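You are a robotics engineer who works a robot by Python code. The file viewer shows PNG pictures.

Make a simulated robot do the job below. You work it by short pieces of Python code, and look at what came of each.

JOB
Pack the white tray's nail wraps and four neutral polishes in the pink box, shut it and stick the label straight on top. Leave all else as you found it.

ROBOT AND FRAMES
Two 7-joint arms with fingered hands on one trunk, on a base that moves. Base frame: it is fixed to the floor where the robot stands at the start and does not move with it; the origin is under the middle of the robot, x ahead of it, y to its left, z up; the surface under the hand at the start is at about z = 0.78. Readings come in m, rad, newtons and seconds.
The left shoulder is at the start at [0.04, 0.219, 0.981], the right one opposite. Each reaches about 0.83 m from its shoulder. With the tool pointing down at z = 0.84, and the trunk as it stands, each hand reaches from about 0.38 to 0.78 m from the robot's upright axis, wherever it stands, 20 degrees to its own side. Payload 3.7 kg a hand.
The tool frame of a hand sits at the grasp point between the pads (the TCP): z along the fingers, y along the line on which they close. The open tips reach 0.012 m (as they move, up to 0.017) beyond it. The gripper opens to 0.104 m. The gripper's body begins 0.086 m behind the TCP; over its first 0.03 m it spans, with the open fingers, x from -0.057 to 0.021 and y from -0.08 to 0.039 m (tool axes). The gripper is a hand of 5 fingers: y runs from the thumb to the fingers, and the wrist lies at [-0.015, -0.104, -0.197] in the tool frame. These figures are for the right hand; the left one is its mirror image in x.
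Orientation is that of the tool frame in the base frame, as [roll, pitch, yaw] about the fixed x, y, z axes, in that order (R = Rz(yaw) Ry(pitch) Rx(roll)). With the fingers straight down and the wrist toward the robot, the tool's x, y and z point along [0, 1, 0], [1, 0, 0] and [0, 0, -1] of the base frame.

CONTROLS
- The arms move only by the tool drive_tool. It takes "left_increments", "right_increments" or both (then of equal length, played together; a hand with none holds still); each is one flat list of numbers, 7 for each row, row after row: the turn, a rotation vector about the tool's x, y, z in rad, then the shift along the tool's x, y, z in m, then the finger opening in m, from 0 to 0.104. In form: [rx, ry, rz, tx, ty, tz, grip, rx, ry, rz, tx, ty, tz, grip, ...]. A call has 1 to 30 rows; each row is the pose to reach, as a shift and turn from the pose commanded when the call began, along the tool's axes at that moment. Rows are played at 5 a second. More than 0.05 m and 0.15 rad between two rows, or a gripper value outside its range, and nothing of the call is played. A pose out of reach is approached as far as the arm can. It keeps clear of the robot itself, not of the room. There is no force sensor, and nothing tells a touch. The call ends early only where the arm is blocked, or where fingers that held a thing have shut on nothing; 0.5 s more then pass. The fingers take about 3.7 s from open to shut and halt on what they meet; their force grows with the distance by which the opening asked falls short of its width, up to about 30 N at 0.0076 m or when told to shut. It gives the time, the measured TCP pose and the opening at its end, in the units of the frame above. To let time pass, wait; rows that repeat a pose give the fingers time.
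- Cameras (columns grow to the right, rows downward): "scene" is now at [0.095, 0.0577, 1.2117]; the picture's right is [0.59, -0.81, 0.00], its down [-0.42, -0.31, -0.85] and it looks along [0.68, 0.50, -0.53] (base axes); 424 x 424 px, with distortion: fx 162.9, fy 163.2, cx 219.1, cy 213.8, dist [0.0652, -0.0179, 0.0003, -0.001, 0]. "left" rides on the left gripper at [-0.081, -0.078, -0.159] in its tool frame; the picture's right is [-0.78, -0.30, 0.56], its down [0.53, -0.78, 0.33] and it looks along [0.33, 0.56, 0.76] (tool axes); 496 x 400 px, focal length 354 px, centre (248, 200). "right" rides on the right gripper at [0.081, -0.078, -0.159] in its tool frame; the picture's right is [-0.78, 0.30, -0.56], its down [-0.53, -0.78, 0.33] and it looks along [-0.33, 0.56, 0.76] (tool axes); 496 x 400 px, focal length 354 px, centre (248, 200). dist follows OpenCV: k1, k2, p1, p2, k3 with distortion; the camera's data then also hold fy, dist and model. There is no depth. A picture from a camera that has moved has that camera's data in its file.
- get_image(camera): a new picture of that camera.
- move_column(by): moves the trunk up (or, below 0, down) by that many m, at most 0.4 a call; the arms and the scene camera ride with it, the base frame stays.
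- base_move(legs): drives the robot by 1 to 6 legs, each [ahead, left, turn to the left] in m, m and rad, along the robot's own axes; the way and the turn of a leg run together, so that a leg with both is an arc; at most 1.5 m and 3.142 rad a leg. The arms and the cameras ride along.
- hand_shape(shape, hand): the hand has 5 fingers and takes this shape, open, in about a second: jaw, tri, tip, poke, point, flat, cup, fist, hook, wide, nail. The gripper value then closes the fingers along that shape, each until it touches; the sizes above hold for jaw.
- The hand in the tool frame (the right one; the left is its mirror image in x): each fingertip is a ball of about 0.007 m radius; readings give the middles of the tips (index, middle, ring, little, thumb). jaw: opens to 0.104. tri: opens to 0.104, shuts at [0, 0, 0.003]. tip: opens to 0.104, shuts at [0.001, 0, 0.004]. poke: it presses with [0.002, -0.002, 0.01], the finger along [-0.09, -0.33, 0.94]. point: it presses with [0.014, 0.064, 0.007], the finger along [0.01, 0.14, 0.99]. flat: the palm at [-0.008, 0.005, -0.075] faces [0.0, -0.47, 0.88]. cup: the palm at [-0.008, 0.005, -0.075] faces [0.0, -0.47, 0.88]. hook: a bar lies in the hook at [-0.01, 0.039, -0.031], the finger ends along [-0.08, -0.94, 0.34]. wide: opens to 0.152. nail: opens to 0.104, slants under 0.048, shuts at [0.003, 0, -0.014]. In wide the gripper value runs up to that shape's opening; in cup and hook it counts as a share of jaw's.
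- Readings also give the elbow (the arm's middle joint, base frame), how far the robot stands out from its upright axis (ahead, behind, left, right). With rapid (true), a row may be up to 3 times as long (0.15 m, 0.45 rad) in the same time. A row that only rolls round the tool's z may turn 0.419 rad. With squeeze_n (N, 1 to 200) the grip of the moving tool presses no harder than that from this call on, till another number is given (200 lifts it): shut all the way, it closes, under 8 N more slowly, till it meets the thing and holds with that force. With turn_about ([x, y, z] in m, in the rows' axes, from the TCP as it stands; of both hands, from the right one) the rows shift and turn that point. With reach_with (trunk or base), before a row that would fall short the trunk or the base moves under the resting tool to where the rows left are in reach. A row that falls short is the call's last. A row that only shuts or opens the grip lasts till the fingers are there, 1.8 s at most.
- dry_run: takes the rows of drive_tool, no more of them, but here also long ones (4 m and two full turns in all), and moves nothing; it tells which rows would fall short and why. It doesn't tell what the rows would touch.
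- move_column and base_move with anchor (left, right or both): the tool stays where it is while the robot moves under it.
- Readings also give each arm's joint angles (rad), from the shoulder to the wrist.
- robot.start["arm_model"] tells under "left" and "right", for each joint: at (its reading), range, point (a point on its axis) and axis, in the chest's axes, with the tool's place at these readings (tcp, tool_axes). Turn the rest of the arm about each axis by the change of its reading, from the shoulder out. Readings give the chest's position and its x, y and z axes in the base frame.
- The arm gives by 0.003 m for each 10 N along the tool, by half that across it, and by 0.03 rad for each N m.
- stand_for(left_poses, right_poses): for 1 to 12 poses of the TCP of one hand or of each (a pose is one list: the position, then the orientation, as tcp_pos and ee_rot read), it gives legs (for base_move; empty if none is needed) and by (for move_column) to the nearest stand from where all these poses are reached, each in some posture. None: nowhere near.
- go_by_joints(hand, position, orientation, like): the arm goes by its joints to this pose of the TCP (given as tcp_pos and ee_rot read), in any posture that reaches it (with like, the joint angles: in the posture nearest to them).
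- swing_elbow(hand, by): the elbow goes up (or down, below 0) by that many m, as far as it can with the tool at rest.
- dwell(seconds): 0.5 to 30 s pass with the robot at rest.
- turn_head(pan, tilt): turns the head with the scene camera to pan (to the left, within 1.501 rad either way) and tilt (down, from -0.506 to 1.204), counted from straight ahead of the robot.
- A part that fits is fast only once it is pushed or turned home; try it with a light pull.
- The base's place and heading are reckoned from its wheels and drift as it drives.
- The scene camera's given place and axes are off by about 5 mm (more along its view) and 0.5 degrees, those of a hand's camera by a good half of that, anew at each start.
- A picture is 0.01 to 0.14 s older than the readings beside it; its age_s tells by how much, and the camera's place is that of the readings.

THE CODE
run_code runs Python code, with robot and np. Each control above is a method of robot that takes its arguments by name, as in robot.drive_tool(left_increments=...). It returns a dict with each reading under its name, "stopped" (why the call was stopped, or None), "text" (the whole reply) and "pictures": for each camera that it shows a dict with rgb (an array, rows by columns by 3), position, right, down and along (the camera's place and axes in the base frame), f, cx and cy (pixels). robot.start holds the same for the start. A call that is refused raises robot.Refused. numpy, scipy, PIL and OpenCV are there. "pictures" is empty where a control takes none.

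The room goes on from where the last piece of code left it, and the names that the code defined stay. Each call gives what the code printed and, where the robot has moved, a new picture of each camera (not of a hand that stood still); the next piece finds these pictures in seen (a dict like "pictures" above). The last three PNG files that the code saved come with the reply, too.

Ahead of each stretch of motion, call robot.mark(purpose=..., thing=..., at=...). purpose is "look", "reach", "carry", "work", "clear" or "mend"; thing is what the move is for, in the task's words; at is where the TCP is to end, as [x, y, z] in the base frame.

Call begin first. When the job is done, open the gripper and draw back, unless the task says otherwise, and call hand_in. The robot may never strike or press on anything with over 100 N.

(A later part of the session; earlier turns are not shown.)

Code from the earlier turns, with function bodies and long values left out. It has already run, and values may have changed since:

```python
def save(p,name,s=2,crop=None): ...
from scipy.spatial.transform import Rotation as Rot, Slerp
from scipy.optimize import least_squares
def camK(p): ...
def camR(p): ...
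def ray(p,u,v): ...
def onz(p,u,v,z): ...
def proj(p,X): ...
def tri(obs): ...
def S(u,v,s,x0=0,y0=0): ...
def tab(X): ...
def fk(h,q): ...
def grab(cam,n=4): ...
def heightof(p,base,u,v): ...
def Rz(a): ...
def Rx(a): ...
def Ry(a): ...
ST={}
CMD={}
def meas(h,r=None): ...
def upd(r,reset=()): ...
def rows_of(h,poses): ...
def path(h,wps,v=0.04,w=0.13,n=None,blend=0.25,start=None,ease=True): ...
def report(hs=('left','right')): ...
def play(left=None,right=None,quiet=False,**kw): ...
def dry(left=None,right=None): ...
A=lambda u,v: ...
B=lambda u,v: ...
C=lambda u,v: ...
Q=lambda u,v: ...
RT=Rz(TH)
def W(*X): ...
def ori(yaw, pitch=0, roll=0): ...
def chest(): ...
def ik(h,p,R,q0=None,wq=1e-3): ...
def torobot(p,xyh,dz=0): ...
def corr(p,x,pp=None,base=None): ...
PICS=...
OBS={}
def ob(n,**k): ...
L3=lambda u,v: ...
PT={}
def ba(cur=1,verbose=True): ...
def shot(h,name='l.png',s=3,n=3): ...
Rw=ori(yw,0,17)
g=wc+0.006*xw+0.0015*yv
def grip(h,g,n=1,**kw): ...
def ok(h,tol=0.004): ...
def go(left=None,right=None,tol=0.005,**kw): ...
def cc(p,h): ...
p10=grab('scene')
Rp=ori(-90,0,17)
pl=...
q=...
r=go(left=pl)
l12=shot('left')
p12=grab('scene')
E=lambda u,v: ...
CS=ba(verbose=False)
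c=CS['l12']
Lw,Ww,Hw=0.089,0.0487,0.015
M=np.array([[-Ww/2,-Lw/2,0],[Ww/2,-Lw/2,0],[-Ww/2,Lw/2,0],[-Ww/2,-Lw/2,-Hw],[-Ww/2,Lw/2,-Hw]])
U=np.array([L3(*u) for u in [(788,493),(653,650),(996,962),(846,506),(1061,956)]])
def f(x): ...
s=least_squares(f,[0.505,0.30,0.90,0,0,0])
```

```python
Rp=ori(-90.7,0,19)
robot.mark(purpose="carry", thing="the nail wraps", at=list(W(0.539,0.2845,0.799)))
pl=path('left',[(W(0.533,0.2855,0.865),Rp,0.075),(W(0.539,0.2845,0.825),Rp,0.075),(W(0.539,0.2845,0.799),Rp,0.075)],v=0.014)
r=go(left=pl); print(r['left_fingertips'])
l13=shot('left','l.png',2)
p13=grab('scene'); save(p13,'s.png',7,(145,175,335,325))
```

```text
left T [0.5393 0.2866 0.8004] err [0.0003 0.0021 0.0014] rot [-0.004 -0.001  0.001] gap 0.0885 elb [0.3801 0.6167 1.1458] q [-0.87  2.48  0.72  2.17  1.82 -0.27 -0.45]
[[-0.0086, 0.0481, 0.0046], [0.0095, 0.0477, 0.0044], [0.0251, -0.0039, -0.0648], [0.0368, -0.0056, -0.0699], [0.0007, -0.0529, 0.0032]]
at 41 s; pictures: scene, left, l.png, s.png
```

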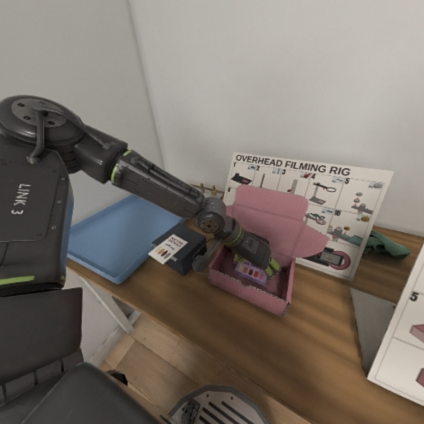

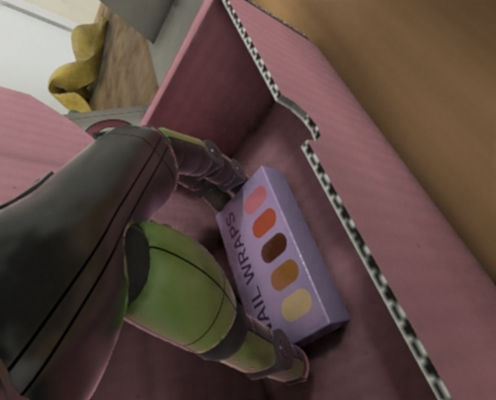

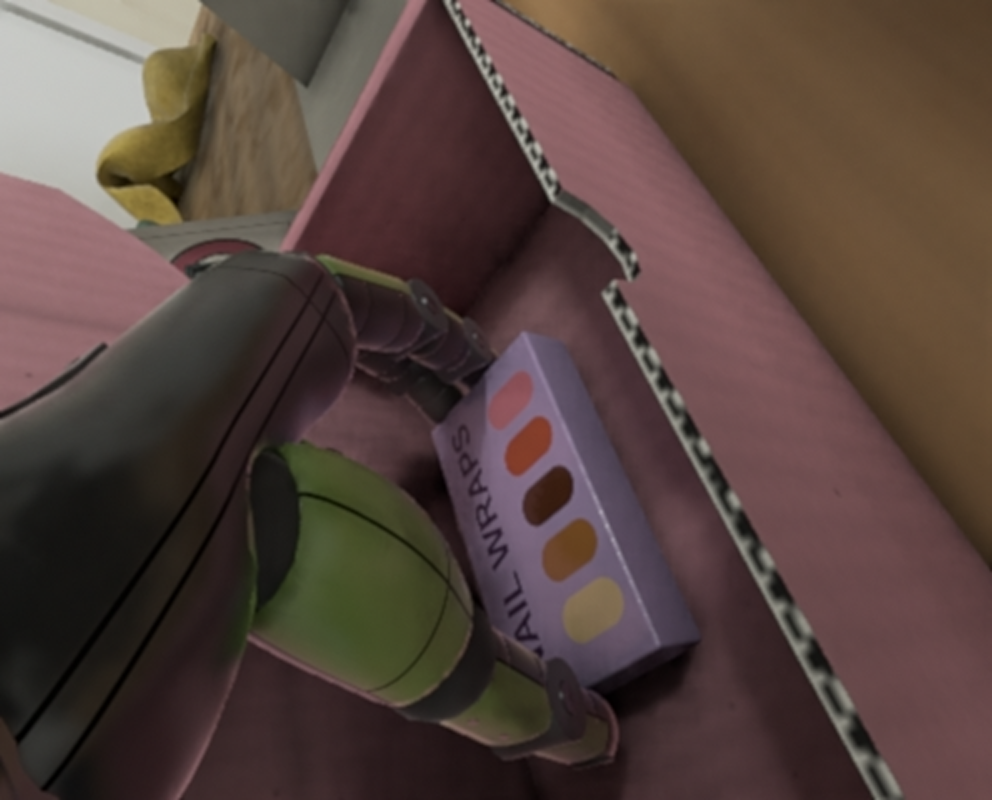

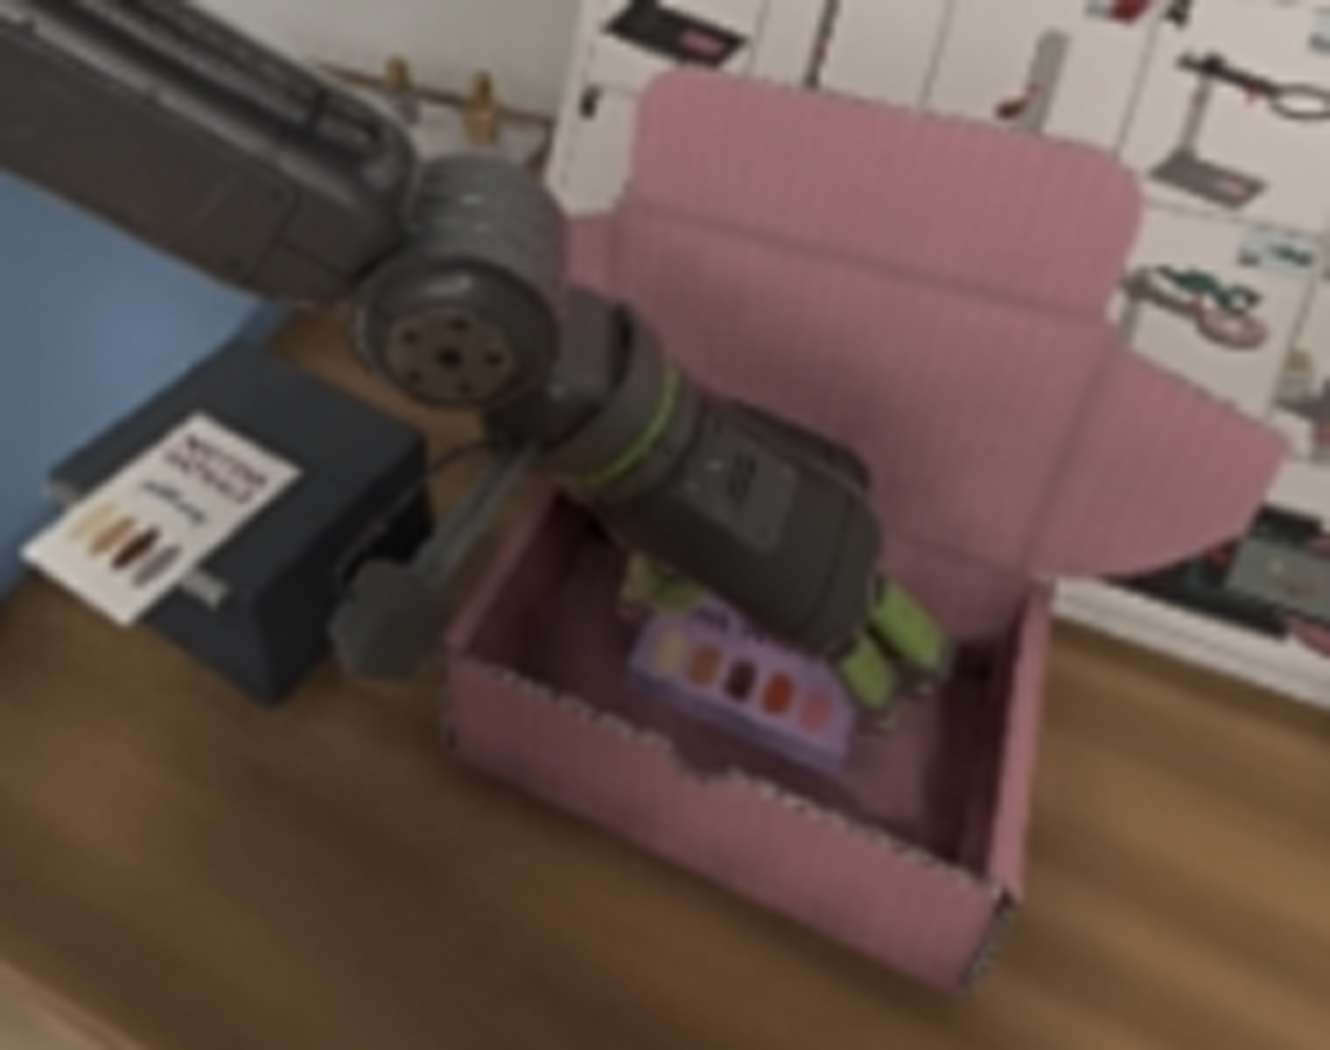

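```python
robot.mark(purpose="clear", thing="the nail wraps", at=list(W(0.525,0.29,0.89)))
p0_,R0_=CMD['left']
pl=[(p0_,R0_,0.101)]+path('left',[(W(0.533,0.2855,0.85),Rp,0.101),(W(0.515,0.295,0.895),ori(-88,0,15),0.09),(W(0.51,0.45,0.905),ori(-55,0,8),0.06),(W(0.52,0.56,0.90),ori(-25,0,0),0.04)],v=0.035,w=0.125,start=(p0_,R0_,0.101))
print(len(pl))
q=ST['left_joint angles']
for x in pl[::2]+pl[-1:]:
    q,e,pts=ik('left',x[0],x[1],q); print(tab(x[0]),q.round(2),round(e,4),pts[3],pts[5],'cam',tab(x[0]+x[1]@[-0.081,-0.078,-0.159]),'fing',tab(x[0]+x[1]@[0.015,0.06,-0.04])[0],tab(x[0]+x[1]@[0.057,0.035,-0.06])[0])
```

```text
15
[0.539  0.2845 0.799 ] [-0.87  2.49  0.72  2.17  1.81 -0.27 -0.45] 0.0 [0.3823 0.6128 1.1473] [0.4902 0.3895 0.9904] cam [0.4116 0.3641 0.923 ] fing 0.5394269458304801 0.5729303101789891
[0.5343 0.2854 0.8362] [-0.83  2.42  0.82  2.18  1.94 -0.4  -0.52] 0.0 [0.3656 0.6284 1.1504] [0.4857 0.3904 1.0277] cam [0.407  0.3649 0.9604] fing 0.5348758126050197 0.5684065062817234
[0.5161 0.3028 0.8921] [-0.71  2.32  0.91  2.18  2.13 -0.61 -0.53] 0.0 [0.3316 0.6522 1.1571] [0.4732 0.4051 1.0863] cam [0.3922 0.3734 1.0247] fing 0.5240655793188533 0.5578467406778354
[0.5128 0.3643 0.8995] [-0.56  2.15  0.78  2.23  2.06 -0.7  -0.37] 0.0 [0.2837 0.6905 1.1409] [0.4574 0.4584 1.0946] cam [0.3827 0.4079 1.0377] fing 0.536117932805909 0.5642605958714937
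[0.5116 0.4266 0.9027] [-0.42  1.95  0.67  2.24  1.96 -0.85 -0.21] 0.0 [0.2413 0.722  1.1051] [0.4444 0.5102 1.099 ] cam [0.3813 0.442  1.0467] fing 0.5492494336505134 0.5696059952291924
[0.5133 0.4825 0.9032] [-0.32  1.77  0.62  2.21  1.85 -1.03 -0.06] 0.0 [0.213  0.7415 1.0578] [0.4364 0.5559 1.1   ] cam [0.3891 0.4728 1.0529] fing 0.5626734948845677 0.573815518310649
[0.5175 0.5327 0.9012] [-0.27  1.62  0.64  2.15  1.74 -1.2   0.07] 0.0 [0.1971 0.7496 1.0131] [0.4326 0.5964 1.0981] cam [0.4044 0.5022 1.0568] fing 0.5752274063583912 0.5761506354834351
[0.52 0.56 0.9 ] [-0.26  1.55  0.66  2.11  1.68 -1.28  0.14] 0.0 [0.1914 0.7507 0.9936] [0.4317 0.6177 1.0972] cam [0.4151 0.5196 1.059 ] fing 0.5807177411483095 0.5758100134655026
[0.52 0.56 0.9 ] [-0.26  1.55  0.66  2.11  1.68 -1.28  0.14] 0.0 [0.1914 0.7507 0.9936] [0.4317 0.6177 1.0972] cam [0.4151 0.5196 1.059 ] fing 0.5807177411483095 0.5758100134655026
at 41 s; pictures: none, as the robot has not moved
```

```python
robot.mark(purpose="clear", thing="the nail wraps", at=list(W(0.51,0.575,0.90)))
pl=[(p0_,R0_,0.101)]+path('left',[(W(0.533,0.2855,0.85),Rp,0.101),(W(0.512,0.295,0.895),ori(-88,0,15),0.09),(W(0.497,0.45,0.905),ori(-55,0,8),0.06),(W(0.51,0.575,0.895),ori(-20,0,0),0.04)],v=0.033,w=0.125,start=(p0_,R0_,0.101))
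r=go(left=pl)
l14=shot('left','l.png',2)
p14=grab('scene'); save(p14,'s.png',7,(145,175,335,325))
pl=path('left',[(W(0.70,0.66,0.895),ori(10,3),0.032),(W(0.80,0.68,0.88),ori(22,3),0.032)],v=0.04)
dry(left=pl+[(W(0.82,0.684,0.827),ori(22,3),0.032),(W(0.887,0.656,0.827),ori(17,15),0.032)])
```

```text
left T [0.512  0.5776 0.8953] err [0.002  0.0026 0.0003] rot [-0.008 -0.002 -0.002] gap 0.0399 elb [0.1893 0.7517 0.9604] q [-0.08  1.44  0.55  2.13  1.59 -1.4   0.2 ]
left hand would fall short: row 12 (row 12: joint 1, 2 at its end (1 is at the shoulder); short by 0.073 m and 0.227 rad; another posture of the arm reaches the last pose; with reach_with the robot looks for a place from which the rows are in reach)
left fingertips at the last pose, as now bent (base frame): [[0.746, 0.845, 0.83], [0.737, 0.861, 0.83], [0.688, 0.851, 0.878], [0.68, 0.859, 0.884], [0.696, 0.826, 0.816]]
at 46 s; pictures: scene, left, l.png, s.png
```

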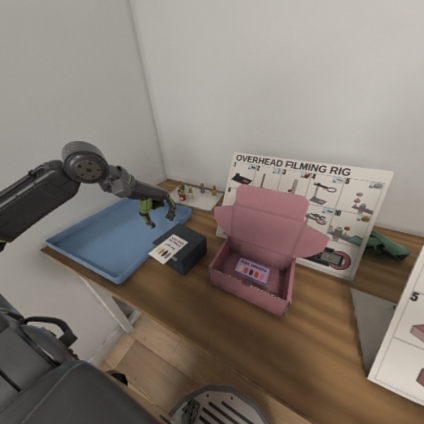

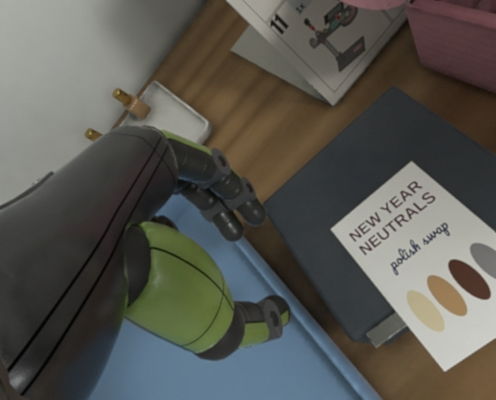

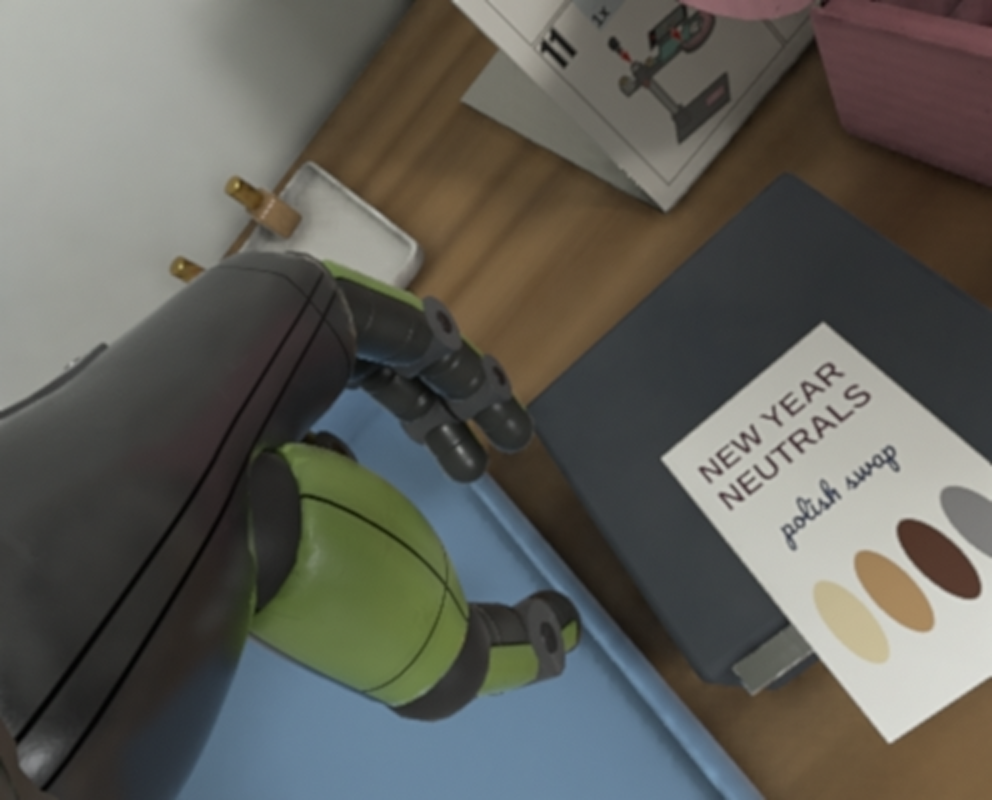

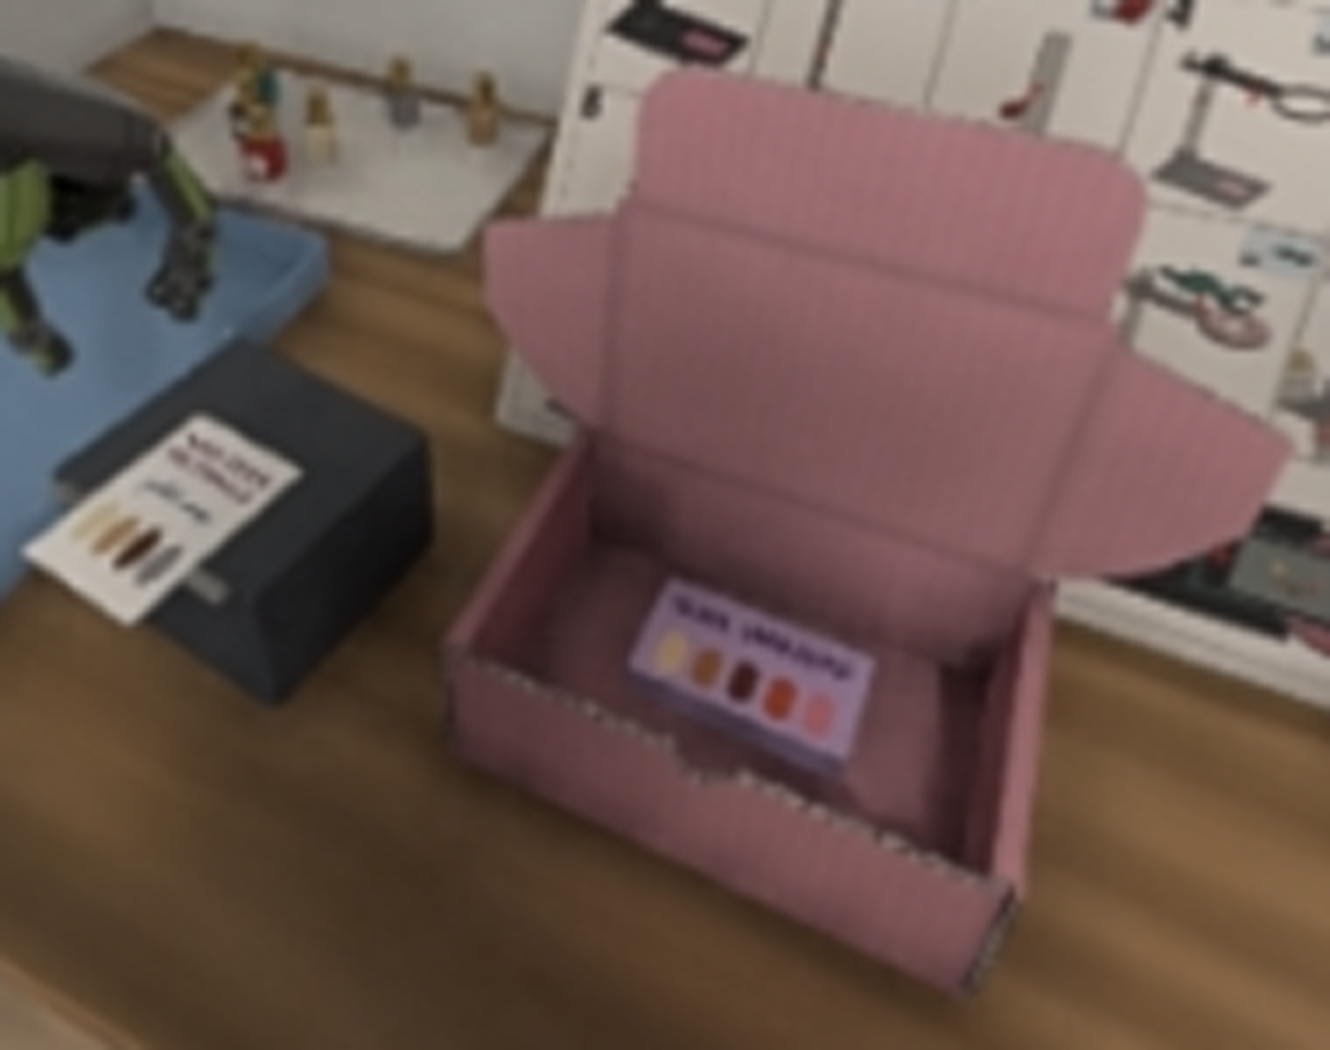

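```python
robot.mark(purpose="reach", thing="the cream polish", at=list(W(0.82,0.684,0.828)))
keep={h:CMD[h] for h in CMD}
r=upd(robot.move_column(by=0.10,anchor='both')); print(r['stopped'],r['chest position']); report()
test=lambda: dry(left=path('left',[(W(0.70,0.66,0.895),ori(10,3),0.032),(W(0.80,0.68,0.88),ori(22,3),0.032)],v=0.04)+[(W(0.82,0.684,0.827),ori(22,3),0.032),(W(0.887,0.656,0.827),ori(17,15),0.032)])
t=test()
if 'fall short' in t:
    r=upd(robot.swing_elbow(hand='left',by=-0.06)); print(r['stopped']); report(('left',)); test()
```

```text
None [0.0765, 0.2407, 1.089]
left T [0.5123 0.5775 0.8949] err [ 0.0023  0.0025 -0.0001] rot [-0.008 -0.002 -0.002] gap 0.0399 elb [0.1668 0.7401 0.9926] q [-0.25  1.23  0.48  2.19  1.35 -1.29  0.13]
right T [ 0.4582 -0.0567  1.0604] err [-0.      0.0007 -0.001 ] rot [-0.001 -0.002  0.001] gap 0.1036 elb [ 0.2377 -0.3075  1.1307] q [ 2.02  1.36 -1.26  2.39 -1.52  1.68 -2.11]
every row is in reach
left fingertips at the last pose, as now bent (base frame): [[0.747, 0.846, 0.83], [0.738, 0.862, 0.83], [0.689, 0.852, 0.878], [0.681, 0.86, 0.885], [0.696, 0.827, 0.817]]
at 48 s; pictures: scene
```

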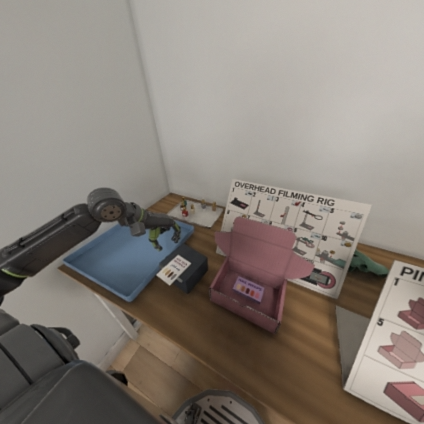

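```python
upd(ST,('left','right'))
def sim(h,pl,step=3):
    q=ST[h+'_joint angles']
    for i,x in enumerate(pl):
        q,e,pts=ik(h,x[0],x[1],q)
        if i%step==0 or i==len(pl)-1: print(tab(x[0]).round(3),q.round(2),round(e,4),'elb',pts[3].round(3),'wr',pts[5].round(3),'cam',tab(x[0]+x[1]@[-0.081 if h=='left' else 0.081,-0.078,-0.159]).round(3))
Rc=ori(25,0)
pl=path('left',[(W(0.76,0.67,0.895),ori(20,0),0.03),(W(0.819,0.684,0.862),Rc,0.03)],v=0.04)
sim('left',pl)
robot.mark(purpose="reach", thing="the cream polish", at=list(W(0.82,0.684,0.828)))
r=go(left=pl); print(r['left_fingertips'])
l15=shot('left')
c=cc(l15,'left'); print({n:((proj(c,PT[n])[0]+.5)*3-.5).round() for n in ('cream','grey','tan','brown','teal','red')})
```

```text
[0.524 0.582 0.895] [-0.22  1.27  0.43  2.15  1.33 -1.25  0.16] 0.0 elb [0.172 0.739 1.001] wr [0.43  0.63  1.092] cam [0.425 0.531 1.054]
[0.618 0.617 0.895] [-0.57  1.89  0.37  1.85  1.45 -0.7   0.54] 0.0 elb [0.247 0.732 1.169] wr [0.514 0.638 1.092] cam [0.535 0.541 1.054]
[0.719 0.655 0.895] [-0.92  2.22  0.52  1.41  1.62 -0.62  0.71] 0.0 elb [0.342 0.679 1.197] wr [0.614 0.645 1.092] cam [0.662 0.558 1.054]
[0.808 0.681 0.868] [-1.1   2.52  0.3   1.03  2.05 -0.44  0.68] 0.0232 elb [0.414 0.612 1.191] wr [0.677 0.65  1.067] cam [0.77  0.576 1.027]
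[0.819 0.684 0.862] [-1.1   2.52  0.29  1.04  2.   -0.41  0.75] 0.0342 elb [0.414 0.612 1.191] wr [0.675 0.649 1.063] cam [0.783 0.578 1.021]
Traceback (most recent call last):
  File "code32", line 12, in <module>
    r=go(left=pl); print(r['left_fingertips'])
  File "code23", line 14, in go
    if 'fall short' in t: raise RuntimeError(t)
                          ^^^^^^^^^^^^^^^^^^^^^
RuntimeError: left hand would fall short: row 10, 11 (row 10: joint 1, 2 at its end (1 is at the shoulder); short by 0.013 m and 0.017 rad; another posture of the arm reaches the last pose; with reach_with the robot looks for a place from which the rows are in reach)
left fingertips at the last pose, as now bent (base frame): [[0.671, 0.86, 0.859], [0.66, 0.874, 0.859], [0.624, 0.865, 0.918], [0.616, 0.874, 0.925], [0.623, 0.833, 0.86]]
at 48 s; pictures: scene
```

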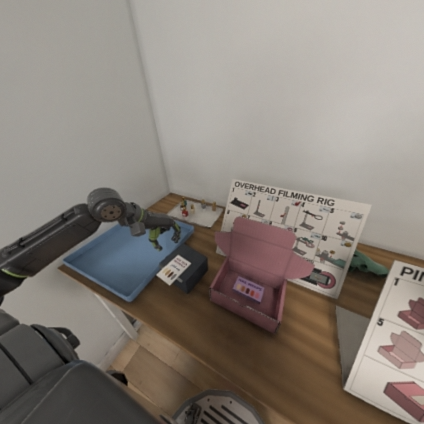

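```python
r=upd(robot.swing_elbow(hand='left',by=-0.06)); print(r['stopped']); report(('left',))
upd(ST,('left',))
pl=path('left',[(W(0.76,0.67,0.895),ori(20,0),0.03),(W(0.819,0.684,0.862),Rc,0.03)],v=0.04)
sim('left',pl+[(W(0.82,0.684,0.827),Rc,0.03)],2)
t=dry(left=pl+[(W(0.82,0.684,0.827),Rc,0.03)])
```

```text
None
left T [0.5127 0.5779 0.895 ] err [0.0004 0.0004 0.0001] rot [-0.002  0.     0.   ] gap 0.0399 elb [0.1906 0.7085 0.9256] q [-0.01  1.01  0.41  2.19  1.24 -1.54  0.06]
[0.525 0.582 0.895] [ 0.02  1.02  0.37  2.15  1.22 -1.52  0.07] 0.0 elb [0.196 0.708 0.932] wr [0.43  0.631 1.092] cam [0.425 0.531 1.055]
[0.584 0.604 0.895] [ 0.3   1.02  0.11  1.97  1.07 -1.51  0.17] 0.0 elb [0.242 0.704 0.939] wr [0.483 0.636 1.092] cam [0.495 0.537 1.055]
[0.652 0.63  0.895] [ 0.59  0.91 -0.11  1.72  0.87 -1.53  0.23] 0.0 elb [0.299 0.682 0.94 ] wr [0.547 0.641 1.092] cam [0.577 0.546 1.054]
[0.72  0.655 0.895] [ 0.84  0.78 -0.25  1.41  0.66 -1.49  0.27] 0.0 elb [0.356 0.652 0.953] wr [0.614 0.646 1.092] cam [0.662 0.558 1.054]
[0.785 0.676 0.881] [ 1.06  0.64 -0.36  0.99  0.5  -1.34  0.28] 0.0 elb [0.408 0.615 0.98 ] wr [0.683 0.651 1.078] cam [0.743 0.572 1.04 ]
[0.819 0.684 0.862] [ 1.2   0.54 -0.4   0.66  0.43 -1.18  0.26] 0.0 elb [0.437 0.587 1.007] wr [0.718 0.653 1.059] cam [0.783 0.578 1.021]
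[0.82  0.684 0.827] [ 1.16  0.52 -0.4   0.61  0.43 -1.1   0.25] 0.0 elb [0.436 0.583 0.996] wr [0.719 0.653 1.024] cam [0.784 0.578 0.986]
every row is in reach
left fingertips at the last pose, as now bent (base frame): [[0.672, 0.86, 0.824], [0.661, 0.874, 0.824], [0.624, 0.865, 0.883], [0.617, 0.873, 0.89], [0.623, 0.833, 0.825]]
at 49 s; pictures: scene
```

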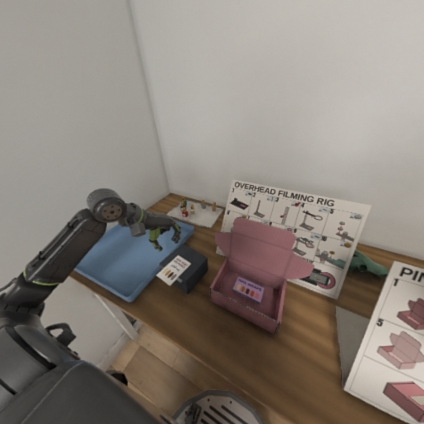

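```python
robot.mark(purpose="reach", thing="the cream polish", at=list(W(0.82,0.684,0.828)))
r=go(left=pl); print(r['left_fingertips'])
l15=shot('left')
c=cc(l15,'left'); print({n:((proj(c,PT[n])[0]+.5)*3-.5).round() for n in ('cream','grey','tan','brown','teal','red')})
```

```text
left T [0.8191 0.6831 0.8626] err [ 0.0001 -0.0009  0.0006] rot [ 0.002  0.005 -0.   ] gap 0.0298 elb [0.4329 0.5938 1.0079] q [ 1.2   0.55 -0.44  0.68  0.45 -1.19  0.27]
[[-0.0082, 0.0219, 0.0038], [0.0094, 0.0221, 0.0045], [0.0255, -0.0066, -0.055], [0.0379, -0.0082, -0.0616], [-0.0002, -0.0241, 0.0036]]
{'cream': array([840., 804.]), 'grey': array([966., 472.]), 'tan': array([1328.,  371.]), 'brown': array([605., 806.]), 'teal': array([549., 647.]), 'red': array([ 722., 1037.])}
at 52 s; pictures: scene, left, l.png
```

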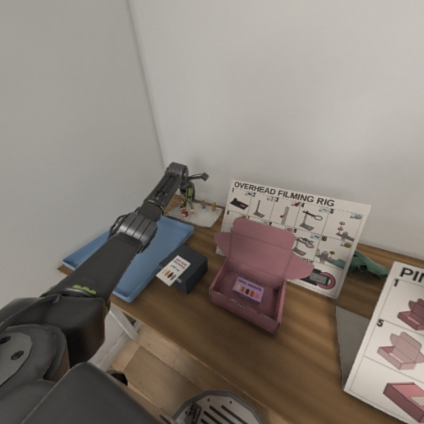

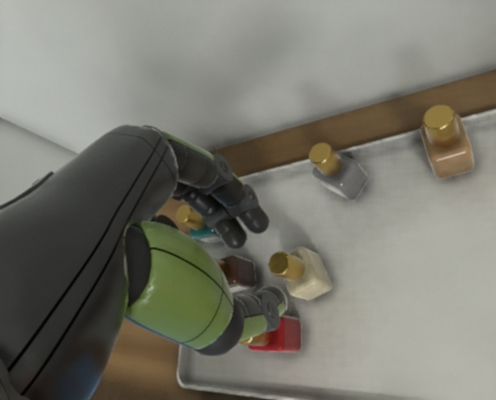

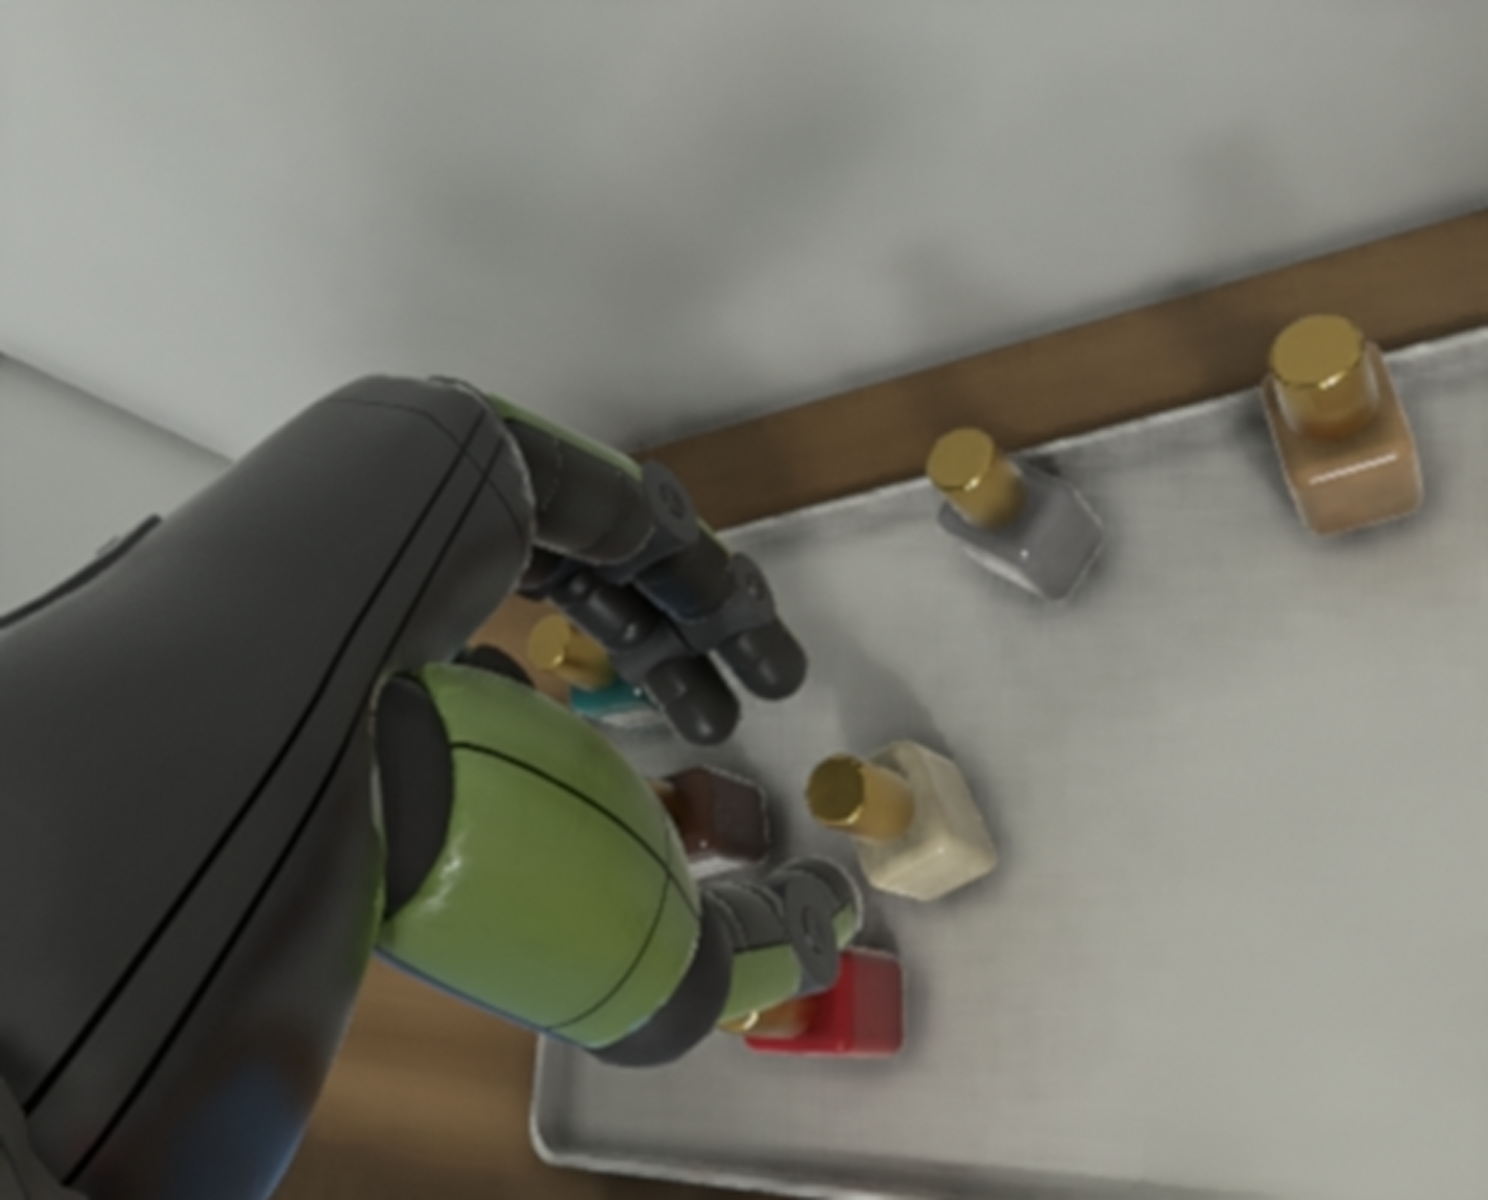

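```python
BT={}
for n,uv in dict(cream=(836,791),grey=(962,459),tan=(1318,351),teal=(548,641)).items():
    BT[n]=tab(onz(c,*L3(*uv),0.8345)); print(n,BT[n],BT[n]-tab(PT[n]))
print('cap d',np.linalg.norm(onz(c,*L3(1271,360),0.8345)-onz(c,*L3(1365,342),0.8345)))
for n,uv in dict(tanA=(1422,505),tanB=(1317,537),greyA=(1104,528),greyB=(1062,602),crA=(998,862),crB=(922,902)).items(): print(n,tab(onz(c,*L3(*uv),0.7855)), tab(PT[n]) if n in PT else '')
pt,Rt=l15['tcp']; print([(proj(c,pt+Rt@t)[0]+.5)*3-.5 for t in l15['tips'][[0,1,4]]])
upd(ST,('left',))
def capgrasp(n,R,zc=0.8245):
    # TCP such that the cap's axis at height zc lies at the pinch centre
    return W(BT[n][0],BT[n][1],zc)-R@np.array([0.0003,0.0005,0.004])
G=capgrasp('cream',Rc); print(tab(G))
robot.mark(purpose="reach", thing="the cream polish", at=list(G))
r=go(left=path('left',[(G+[0,0,0.02],Rc,0.03),(G,Rc,0.03)],v=0.013))
l16=shot('left')
c=cc(l16,'left'); print((proj(c,W(BT['cream']))[0]+.5)*3-.5)
```

```text
cream [0.8226 0.6849 0.8345] [0.0027 0.001  0.0001]
grey [0.8904 0.6571 0.8345] [0.003  0.0006 0.0003]
tan [0.8946 0.5902 0.8345] [ 0.0045  0.0011 -0.0002]
teal [0.8668 0.7713 0.8345] [ 0.0017  0.0009 -0.0002]
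cap d 0.014701974169613394
tanA [0.8839 0.5792 0.7855] [0.8807 0.5778 0.7868]
tanB [0.8808 0.5985 0.7855] [0.8761 0.5969 0.7869]
greyA [0.8923 0.6422 0.7855] [0.8916 0.643  0.781 ]
greyB [0.8753 0.6531 0.7855] [0.8735 0.655  0.7839]
crA [0.8155 0.6706 0.7855] 
crB [0.8069 0.6892 0.7855] 
[array([775.5929, 660.8352]), array([705.9229, 707.6758]), array([822.7792, 907.666 ])]
[0.8222 0.6844 0.8285]
left T [0.8206 0.6849 0.8285] err [-0.0017  0.0006  0.    ] rot [ 0.005 -0.002 -0.   ] gap 0.0298 elb [0.4341 0.586  0.9941] q [ 1.16  0.53 -0.43  0.63  0.44 -1.1   0.27]
[750.5333 767.9065]
at 54 s; pictures: scene, left, l.png
```

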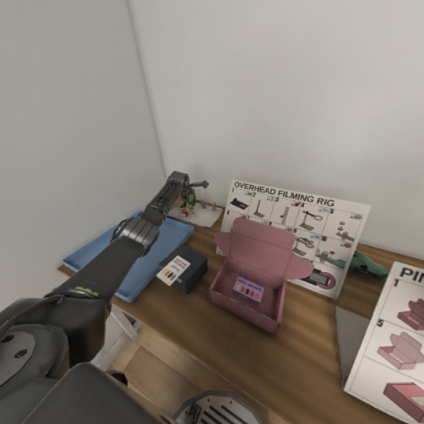

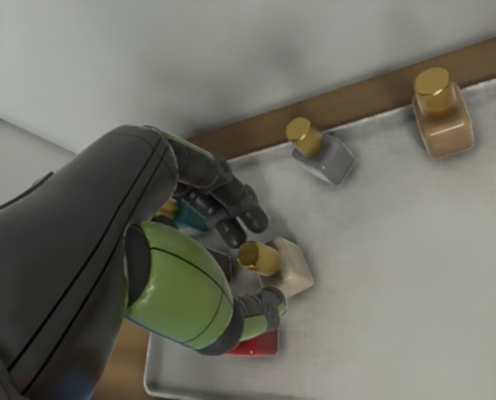

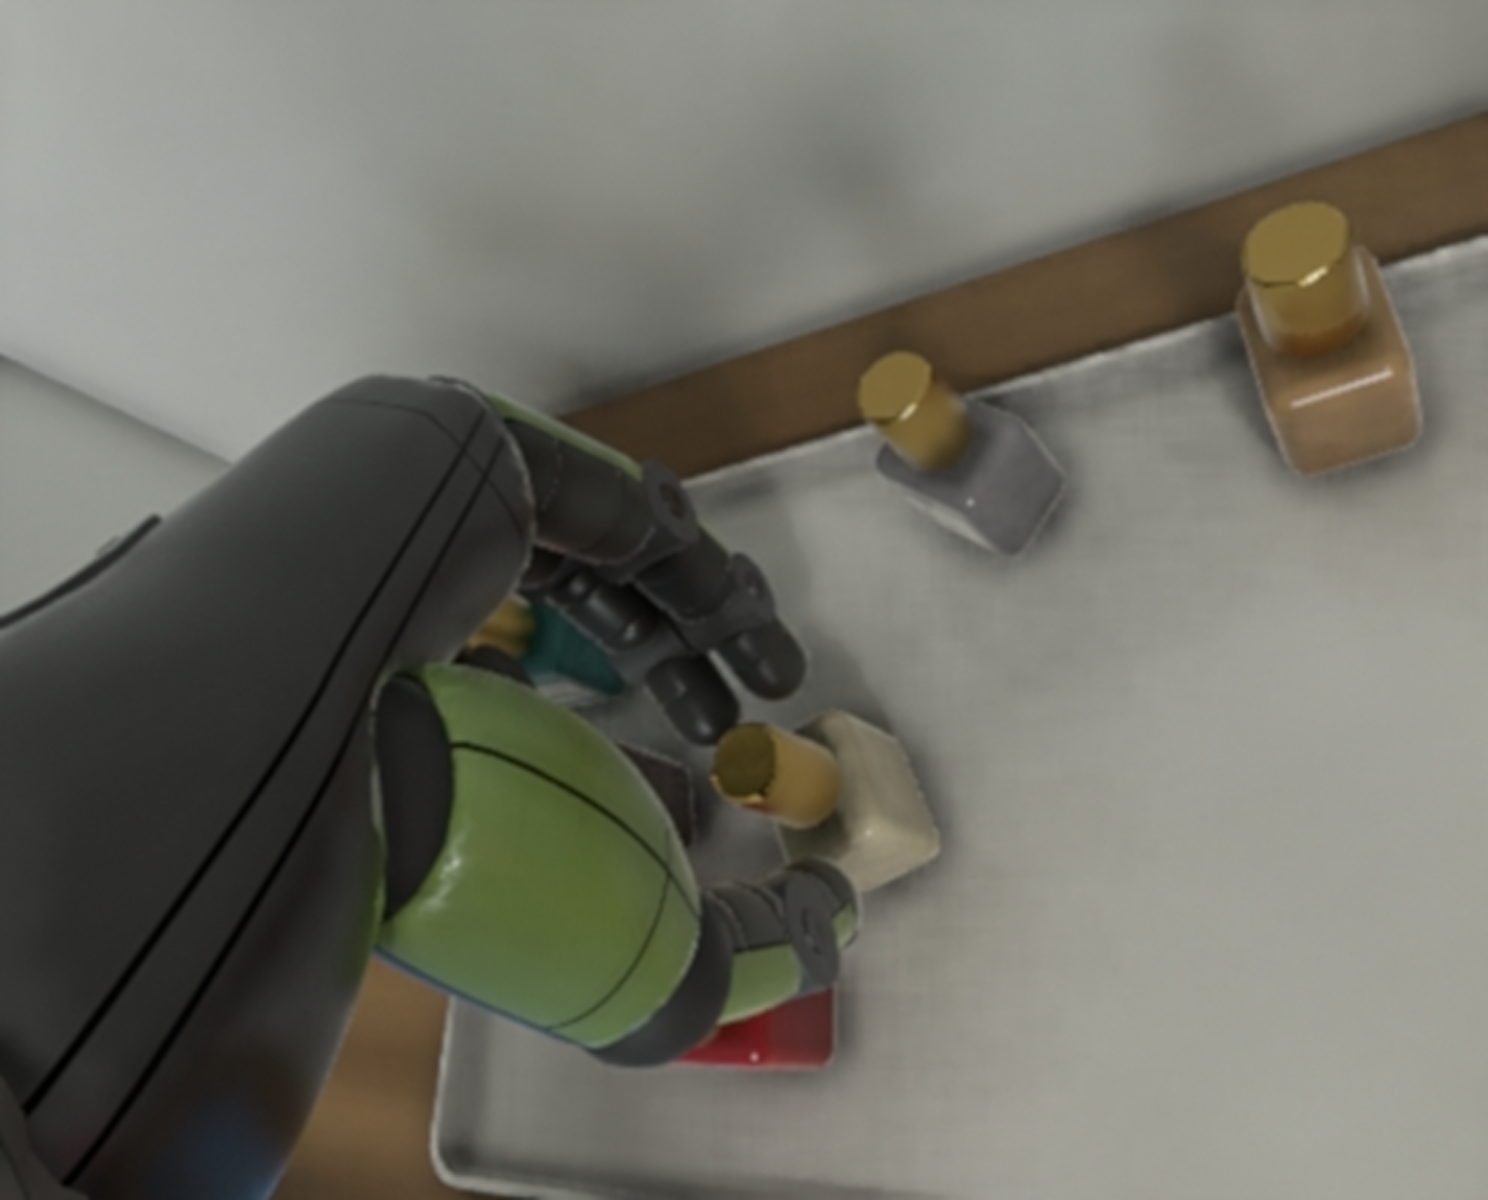

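```python
r=grip('left',0.0,1,squeeze_n=8); print(r['left_fingertips'],r['clock'])
l17=shot('left',None); save(l17,'l.png',5,(170,150,370,350))
```

```text
left T [0.8206 0.685  0.8287] err [-0.0017  0.0007  0.0002] rot [ 0.005 -0.002 -0.   ] gap 0.0056 elb [0.4341 0.586  0.9941] q [ 1.16  0.53 -0.43  0.63  0.44 -1.1   0.27]
[[-0.01, 0.0098, 0.0044], [0.0103, 0.006, 0.0026], [0.0249, -0.0067, -0.0606], [0.0361, -0.0065, -0.0669], [0.0002, -0.0135, 0.0029]] 55.5
at 55 s; pictures: scene, left, l.png
```

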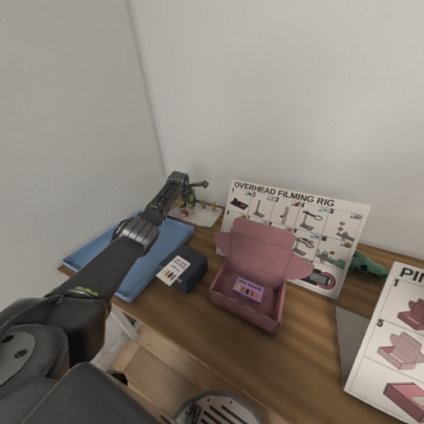

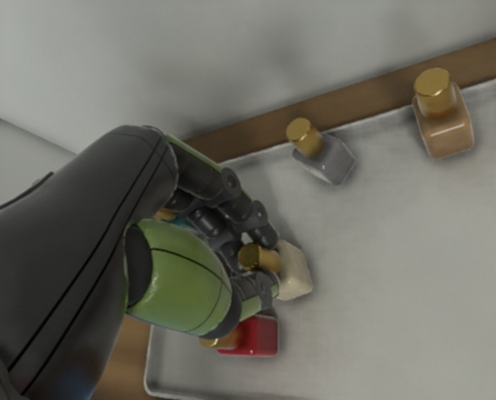

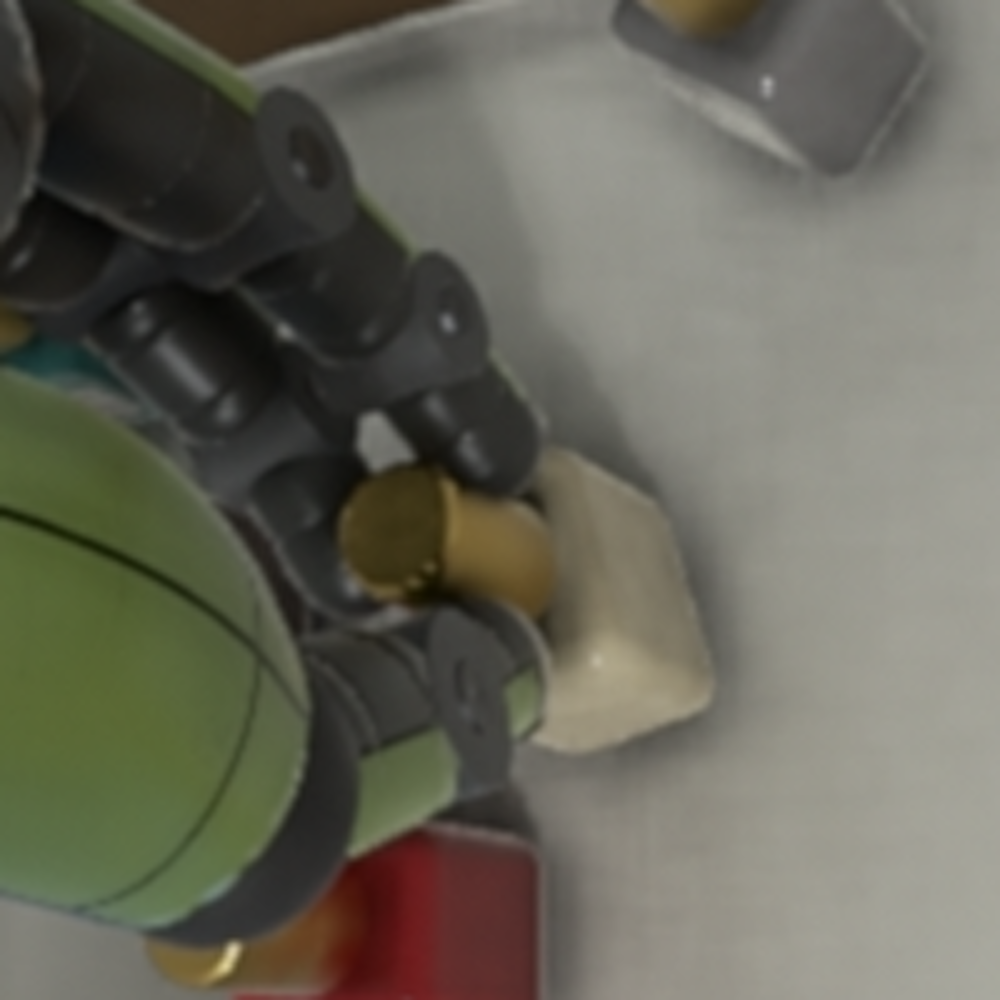

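```python
c=cc(p14,'scene'); print([tab(onz(c,*E(*uv),0.7995)) for uv in [(630,663),(668,577),(874,655),(848,765)]])
Rq=ori(-50,0)
robot.mark(purpose="carry", thing="the cream polish", at=list(W(0.489,0.340,0.828)))
G0=CMD['left'][0]
pl=[(G0+[0,0,0.004],Rc,0.),(G0+[0,0,0.014],Rc,0.)]
pl+=path('left',[(G0+[0,0,0.065],Rc,0.),(W(0.72,0.64,0.925),ori(10),0.),(W(0.495,0.53,0.925),ori(-25),0.),(W(0.489,0.345,0.925),Rq,0.),(W(0.489,0.340,0.895),Rq,0.)],v=0.038,w=0.125,start=pl[-1])
sim('left',pl+[(W(0.489,0.34,0.828),Rq,0)])
t=dry(left=pl+[(W(0.489,0.34,0.828),Rq,0),(W(0.489,0.238,0.828),Rq,0)])
```

```text
[array([0.51  , 0.334 , 0.7995]), array([0.5581, 0.3338, 0.7995]), array([0.5569, 0.244 , 0.7995]), array([0.504 , 0.244 , 0.7995])]
[0.822 0.684 0.832] [ 1.19  0.52 -0.43  0.58  0.45 -1.09  0.25] 0.0 elb [0.438 0.581 1.003] wr [0.721 0.654 1.03 ] cam [0.786 0.578 0.992]
[0.82  0.684 0.881] [ 1.24  0.55 -0.43  0.65  0.45 -1.2   0.25] 0.0 elb [0.44  0.587 1.019] wr [0.719 0.654 1.079] cam [0.783 0.577 1.04 ]
[0.734 0.646 0.919] [ 0.95  0.77 -0.31  1.35  0.68 -1.51  0.25] 0.0 elb [0.374 0.646 0.97 ] wr [0.629 0.639 1.116] cam [0.675 0.55  1.078]
[0.635 0.599 0.925] [ 0.64  0.93 -0.12  1.82  0.95 -1.61  0.23] 0.0 elb [0.304 0.684 0.949] wr [0.532 0.619 1.122] cam [0.553 0.522 1.084]
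[0.541 0.547 0.925] [ 0.32  0.99  0.16  2.17  1.18 -1.65  0.18] 0.0 elb [0.247 0.698 0.934] wr [0.447 0.594 1.122] cam [0.441 0.495 1.084]
[0.495 0.464 0.925] [ 0.38  0.94  0.06  2.37  1.28 -1.69  0.21] 0.0 elb [0.262 0.688 0.925] wr [0.416 0.535 1.122] cam [0.385 0.44  1.084]
[0.489 0.355 0.925] [ 0.68  0.68 -0.33  2.39  1.2  -1.78  0.26] 0.0 elb [0.345 0.626 0.909] wr [0.431 0.444 1.122] cam [0.377 0.36  1.084]
[0.489 0.34  0.828] [ 0.39  0.7  -0.45  2.36  0.94 -1.53  0.11] 0.0 elb [0.285 0.629 0.869] wr [0.433 0.43  1.025] cam [0.377 0.348 0.987]
every row is in reach
left fingertips at the last pose, as now bent (base frame): [[0.425, 0.328, 0.822], [0.434, 0.346, 0.823], [0.432, 0.366, 0.886], [0.439, 0.375, 0.893], [0.412, 0.35, 0.823]]
at 55 s; pictures: scene
```

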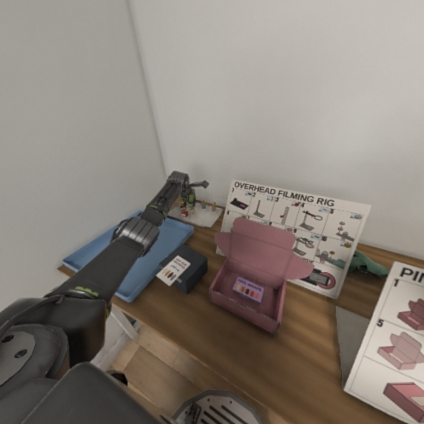

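```python
pl=[(G0+[0,0,0.004],Rc,0.),(G0+[0,0,0.014],Rc,0.)]
pl+=path('left',[(G0+[0,0,0.065],Rc,0.),(W(0.72,0.64,0.925),ori(10),0.),(W(0.50,0.53,0.925),ori(-25),0.),(W(0.489,0.342,0.92),Rq,0.)],v=0.036,w=0.125,start=pl[-1])
r=go(left=pl); print(r['left_fingertips'])
l18=shot('left')
p18=grab('scene'); save(p18,'s.png',3)
```

```text
left T [0.487  0.3418 0.917 ] err [-0.002  -0.0002 -0.003 ] rot [0.008 0.    0.003] gap 0.0041 elb [0.3496 0.6325 0.9121] q [ 0.72  0.69 -0.43  2.39  1.18 -1.74  0.29]
[[-0.0083, 0.0104, 0.0048], [0.0083, 0.0068, 0.004], [0.0252, -0.004, -0.0665], [0.0365, -0.005, -0.0705], [0.0002, -0.0135, 0.0029]]
at 60 s; pictures: scene, left, l.png, s.png
```

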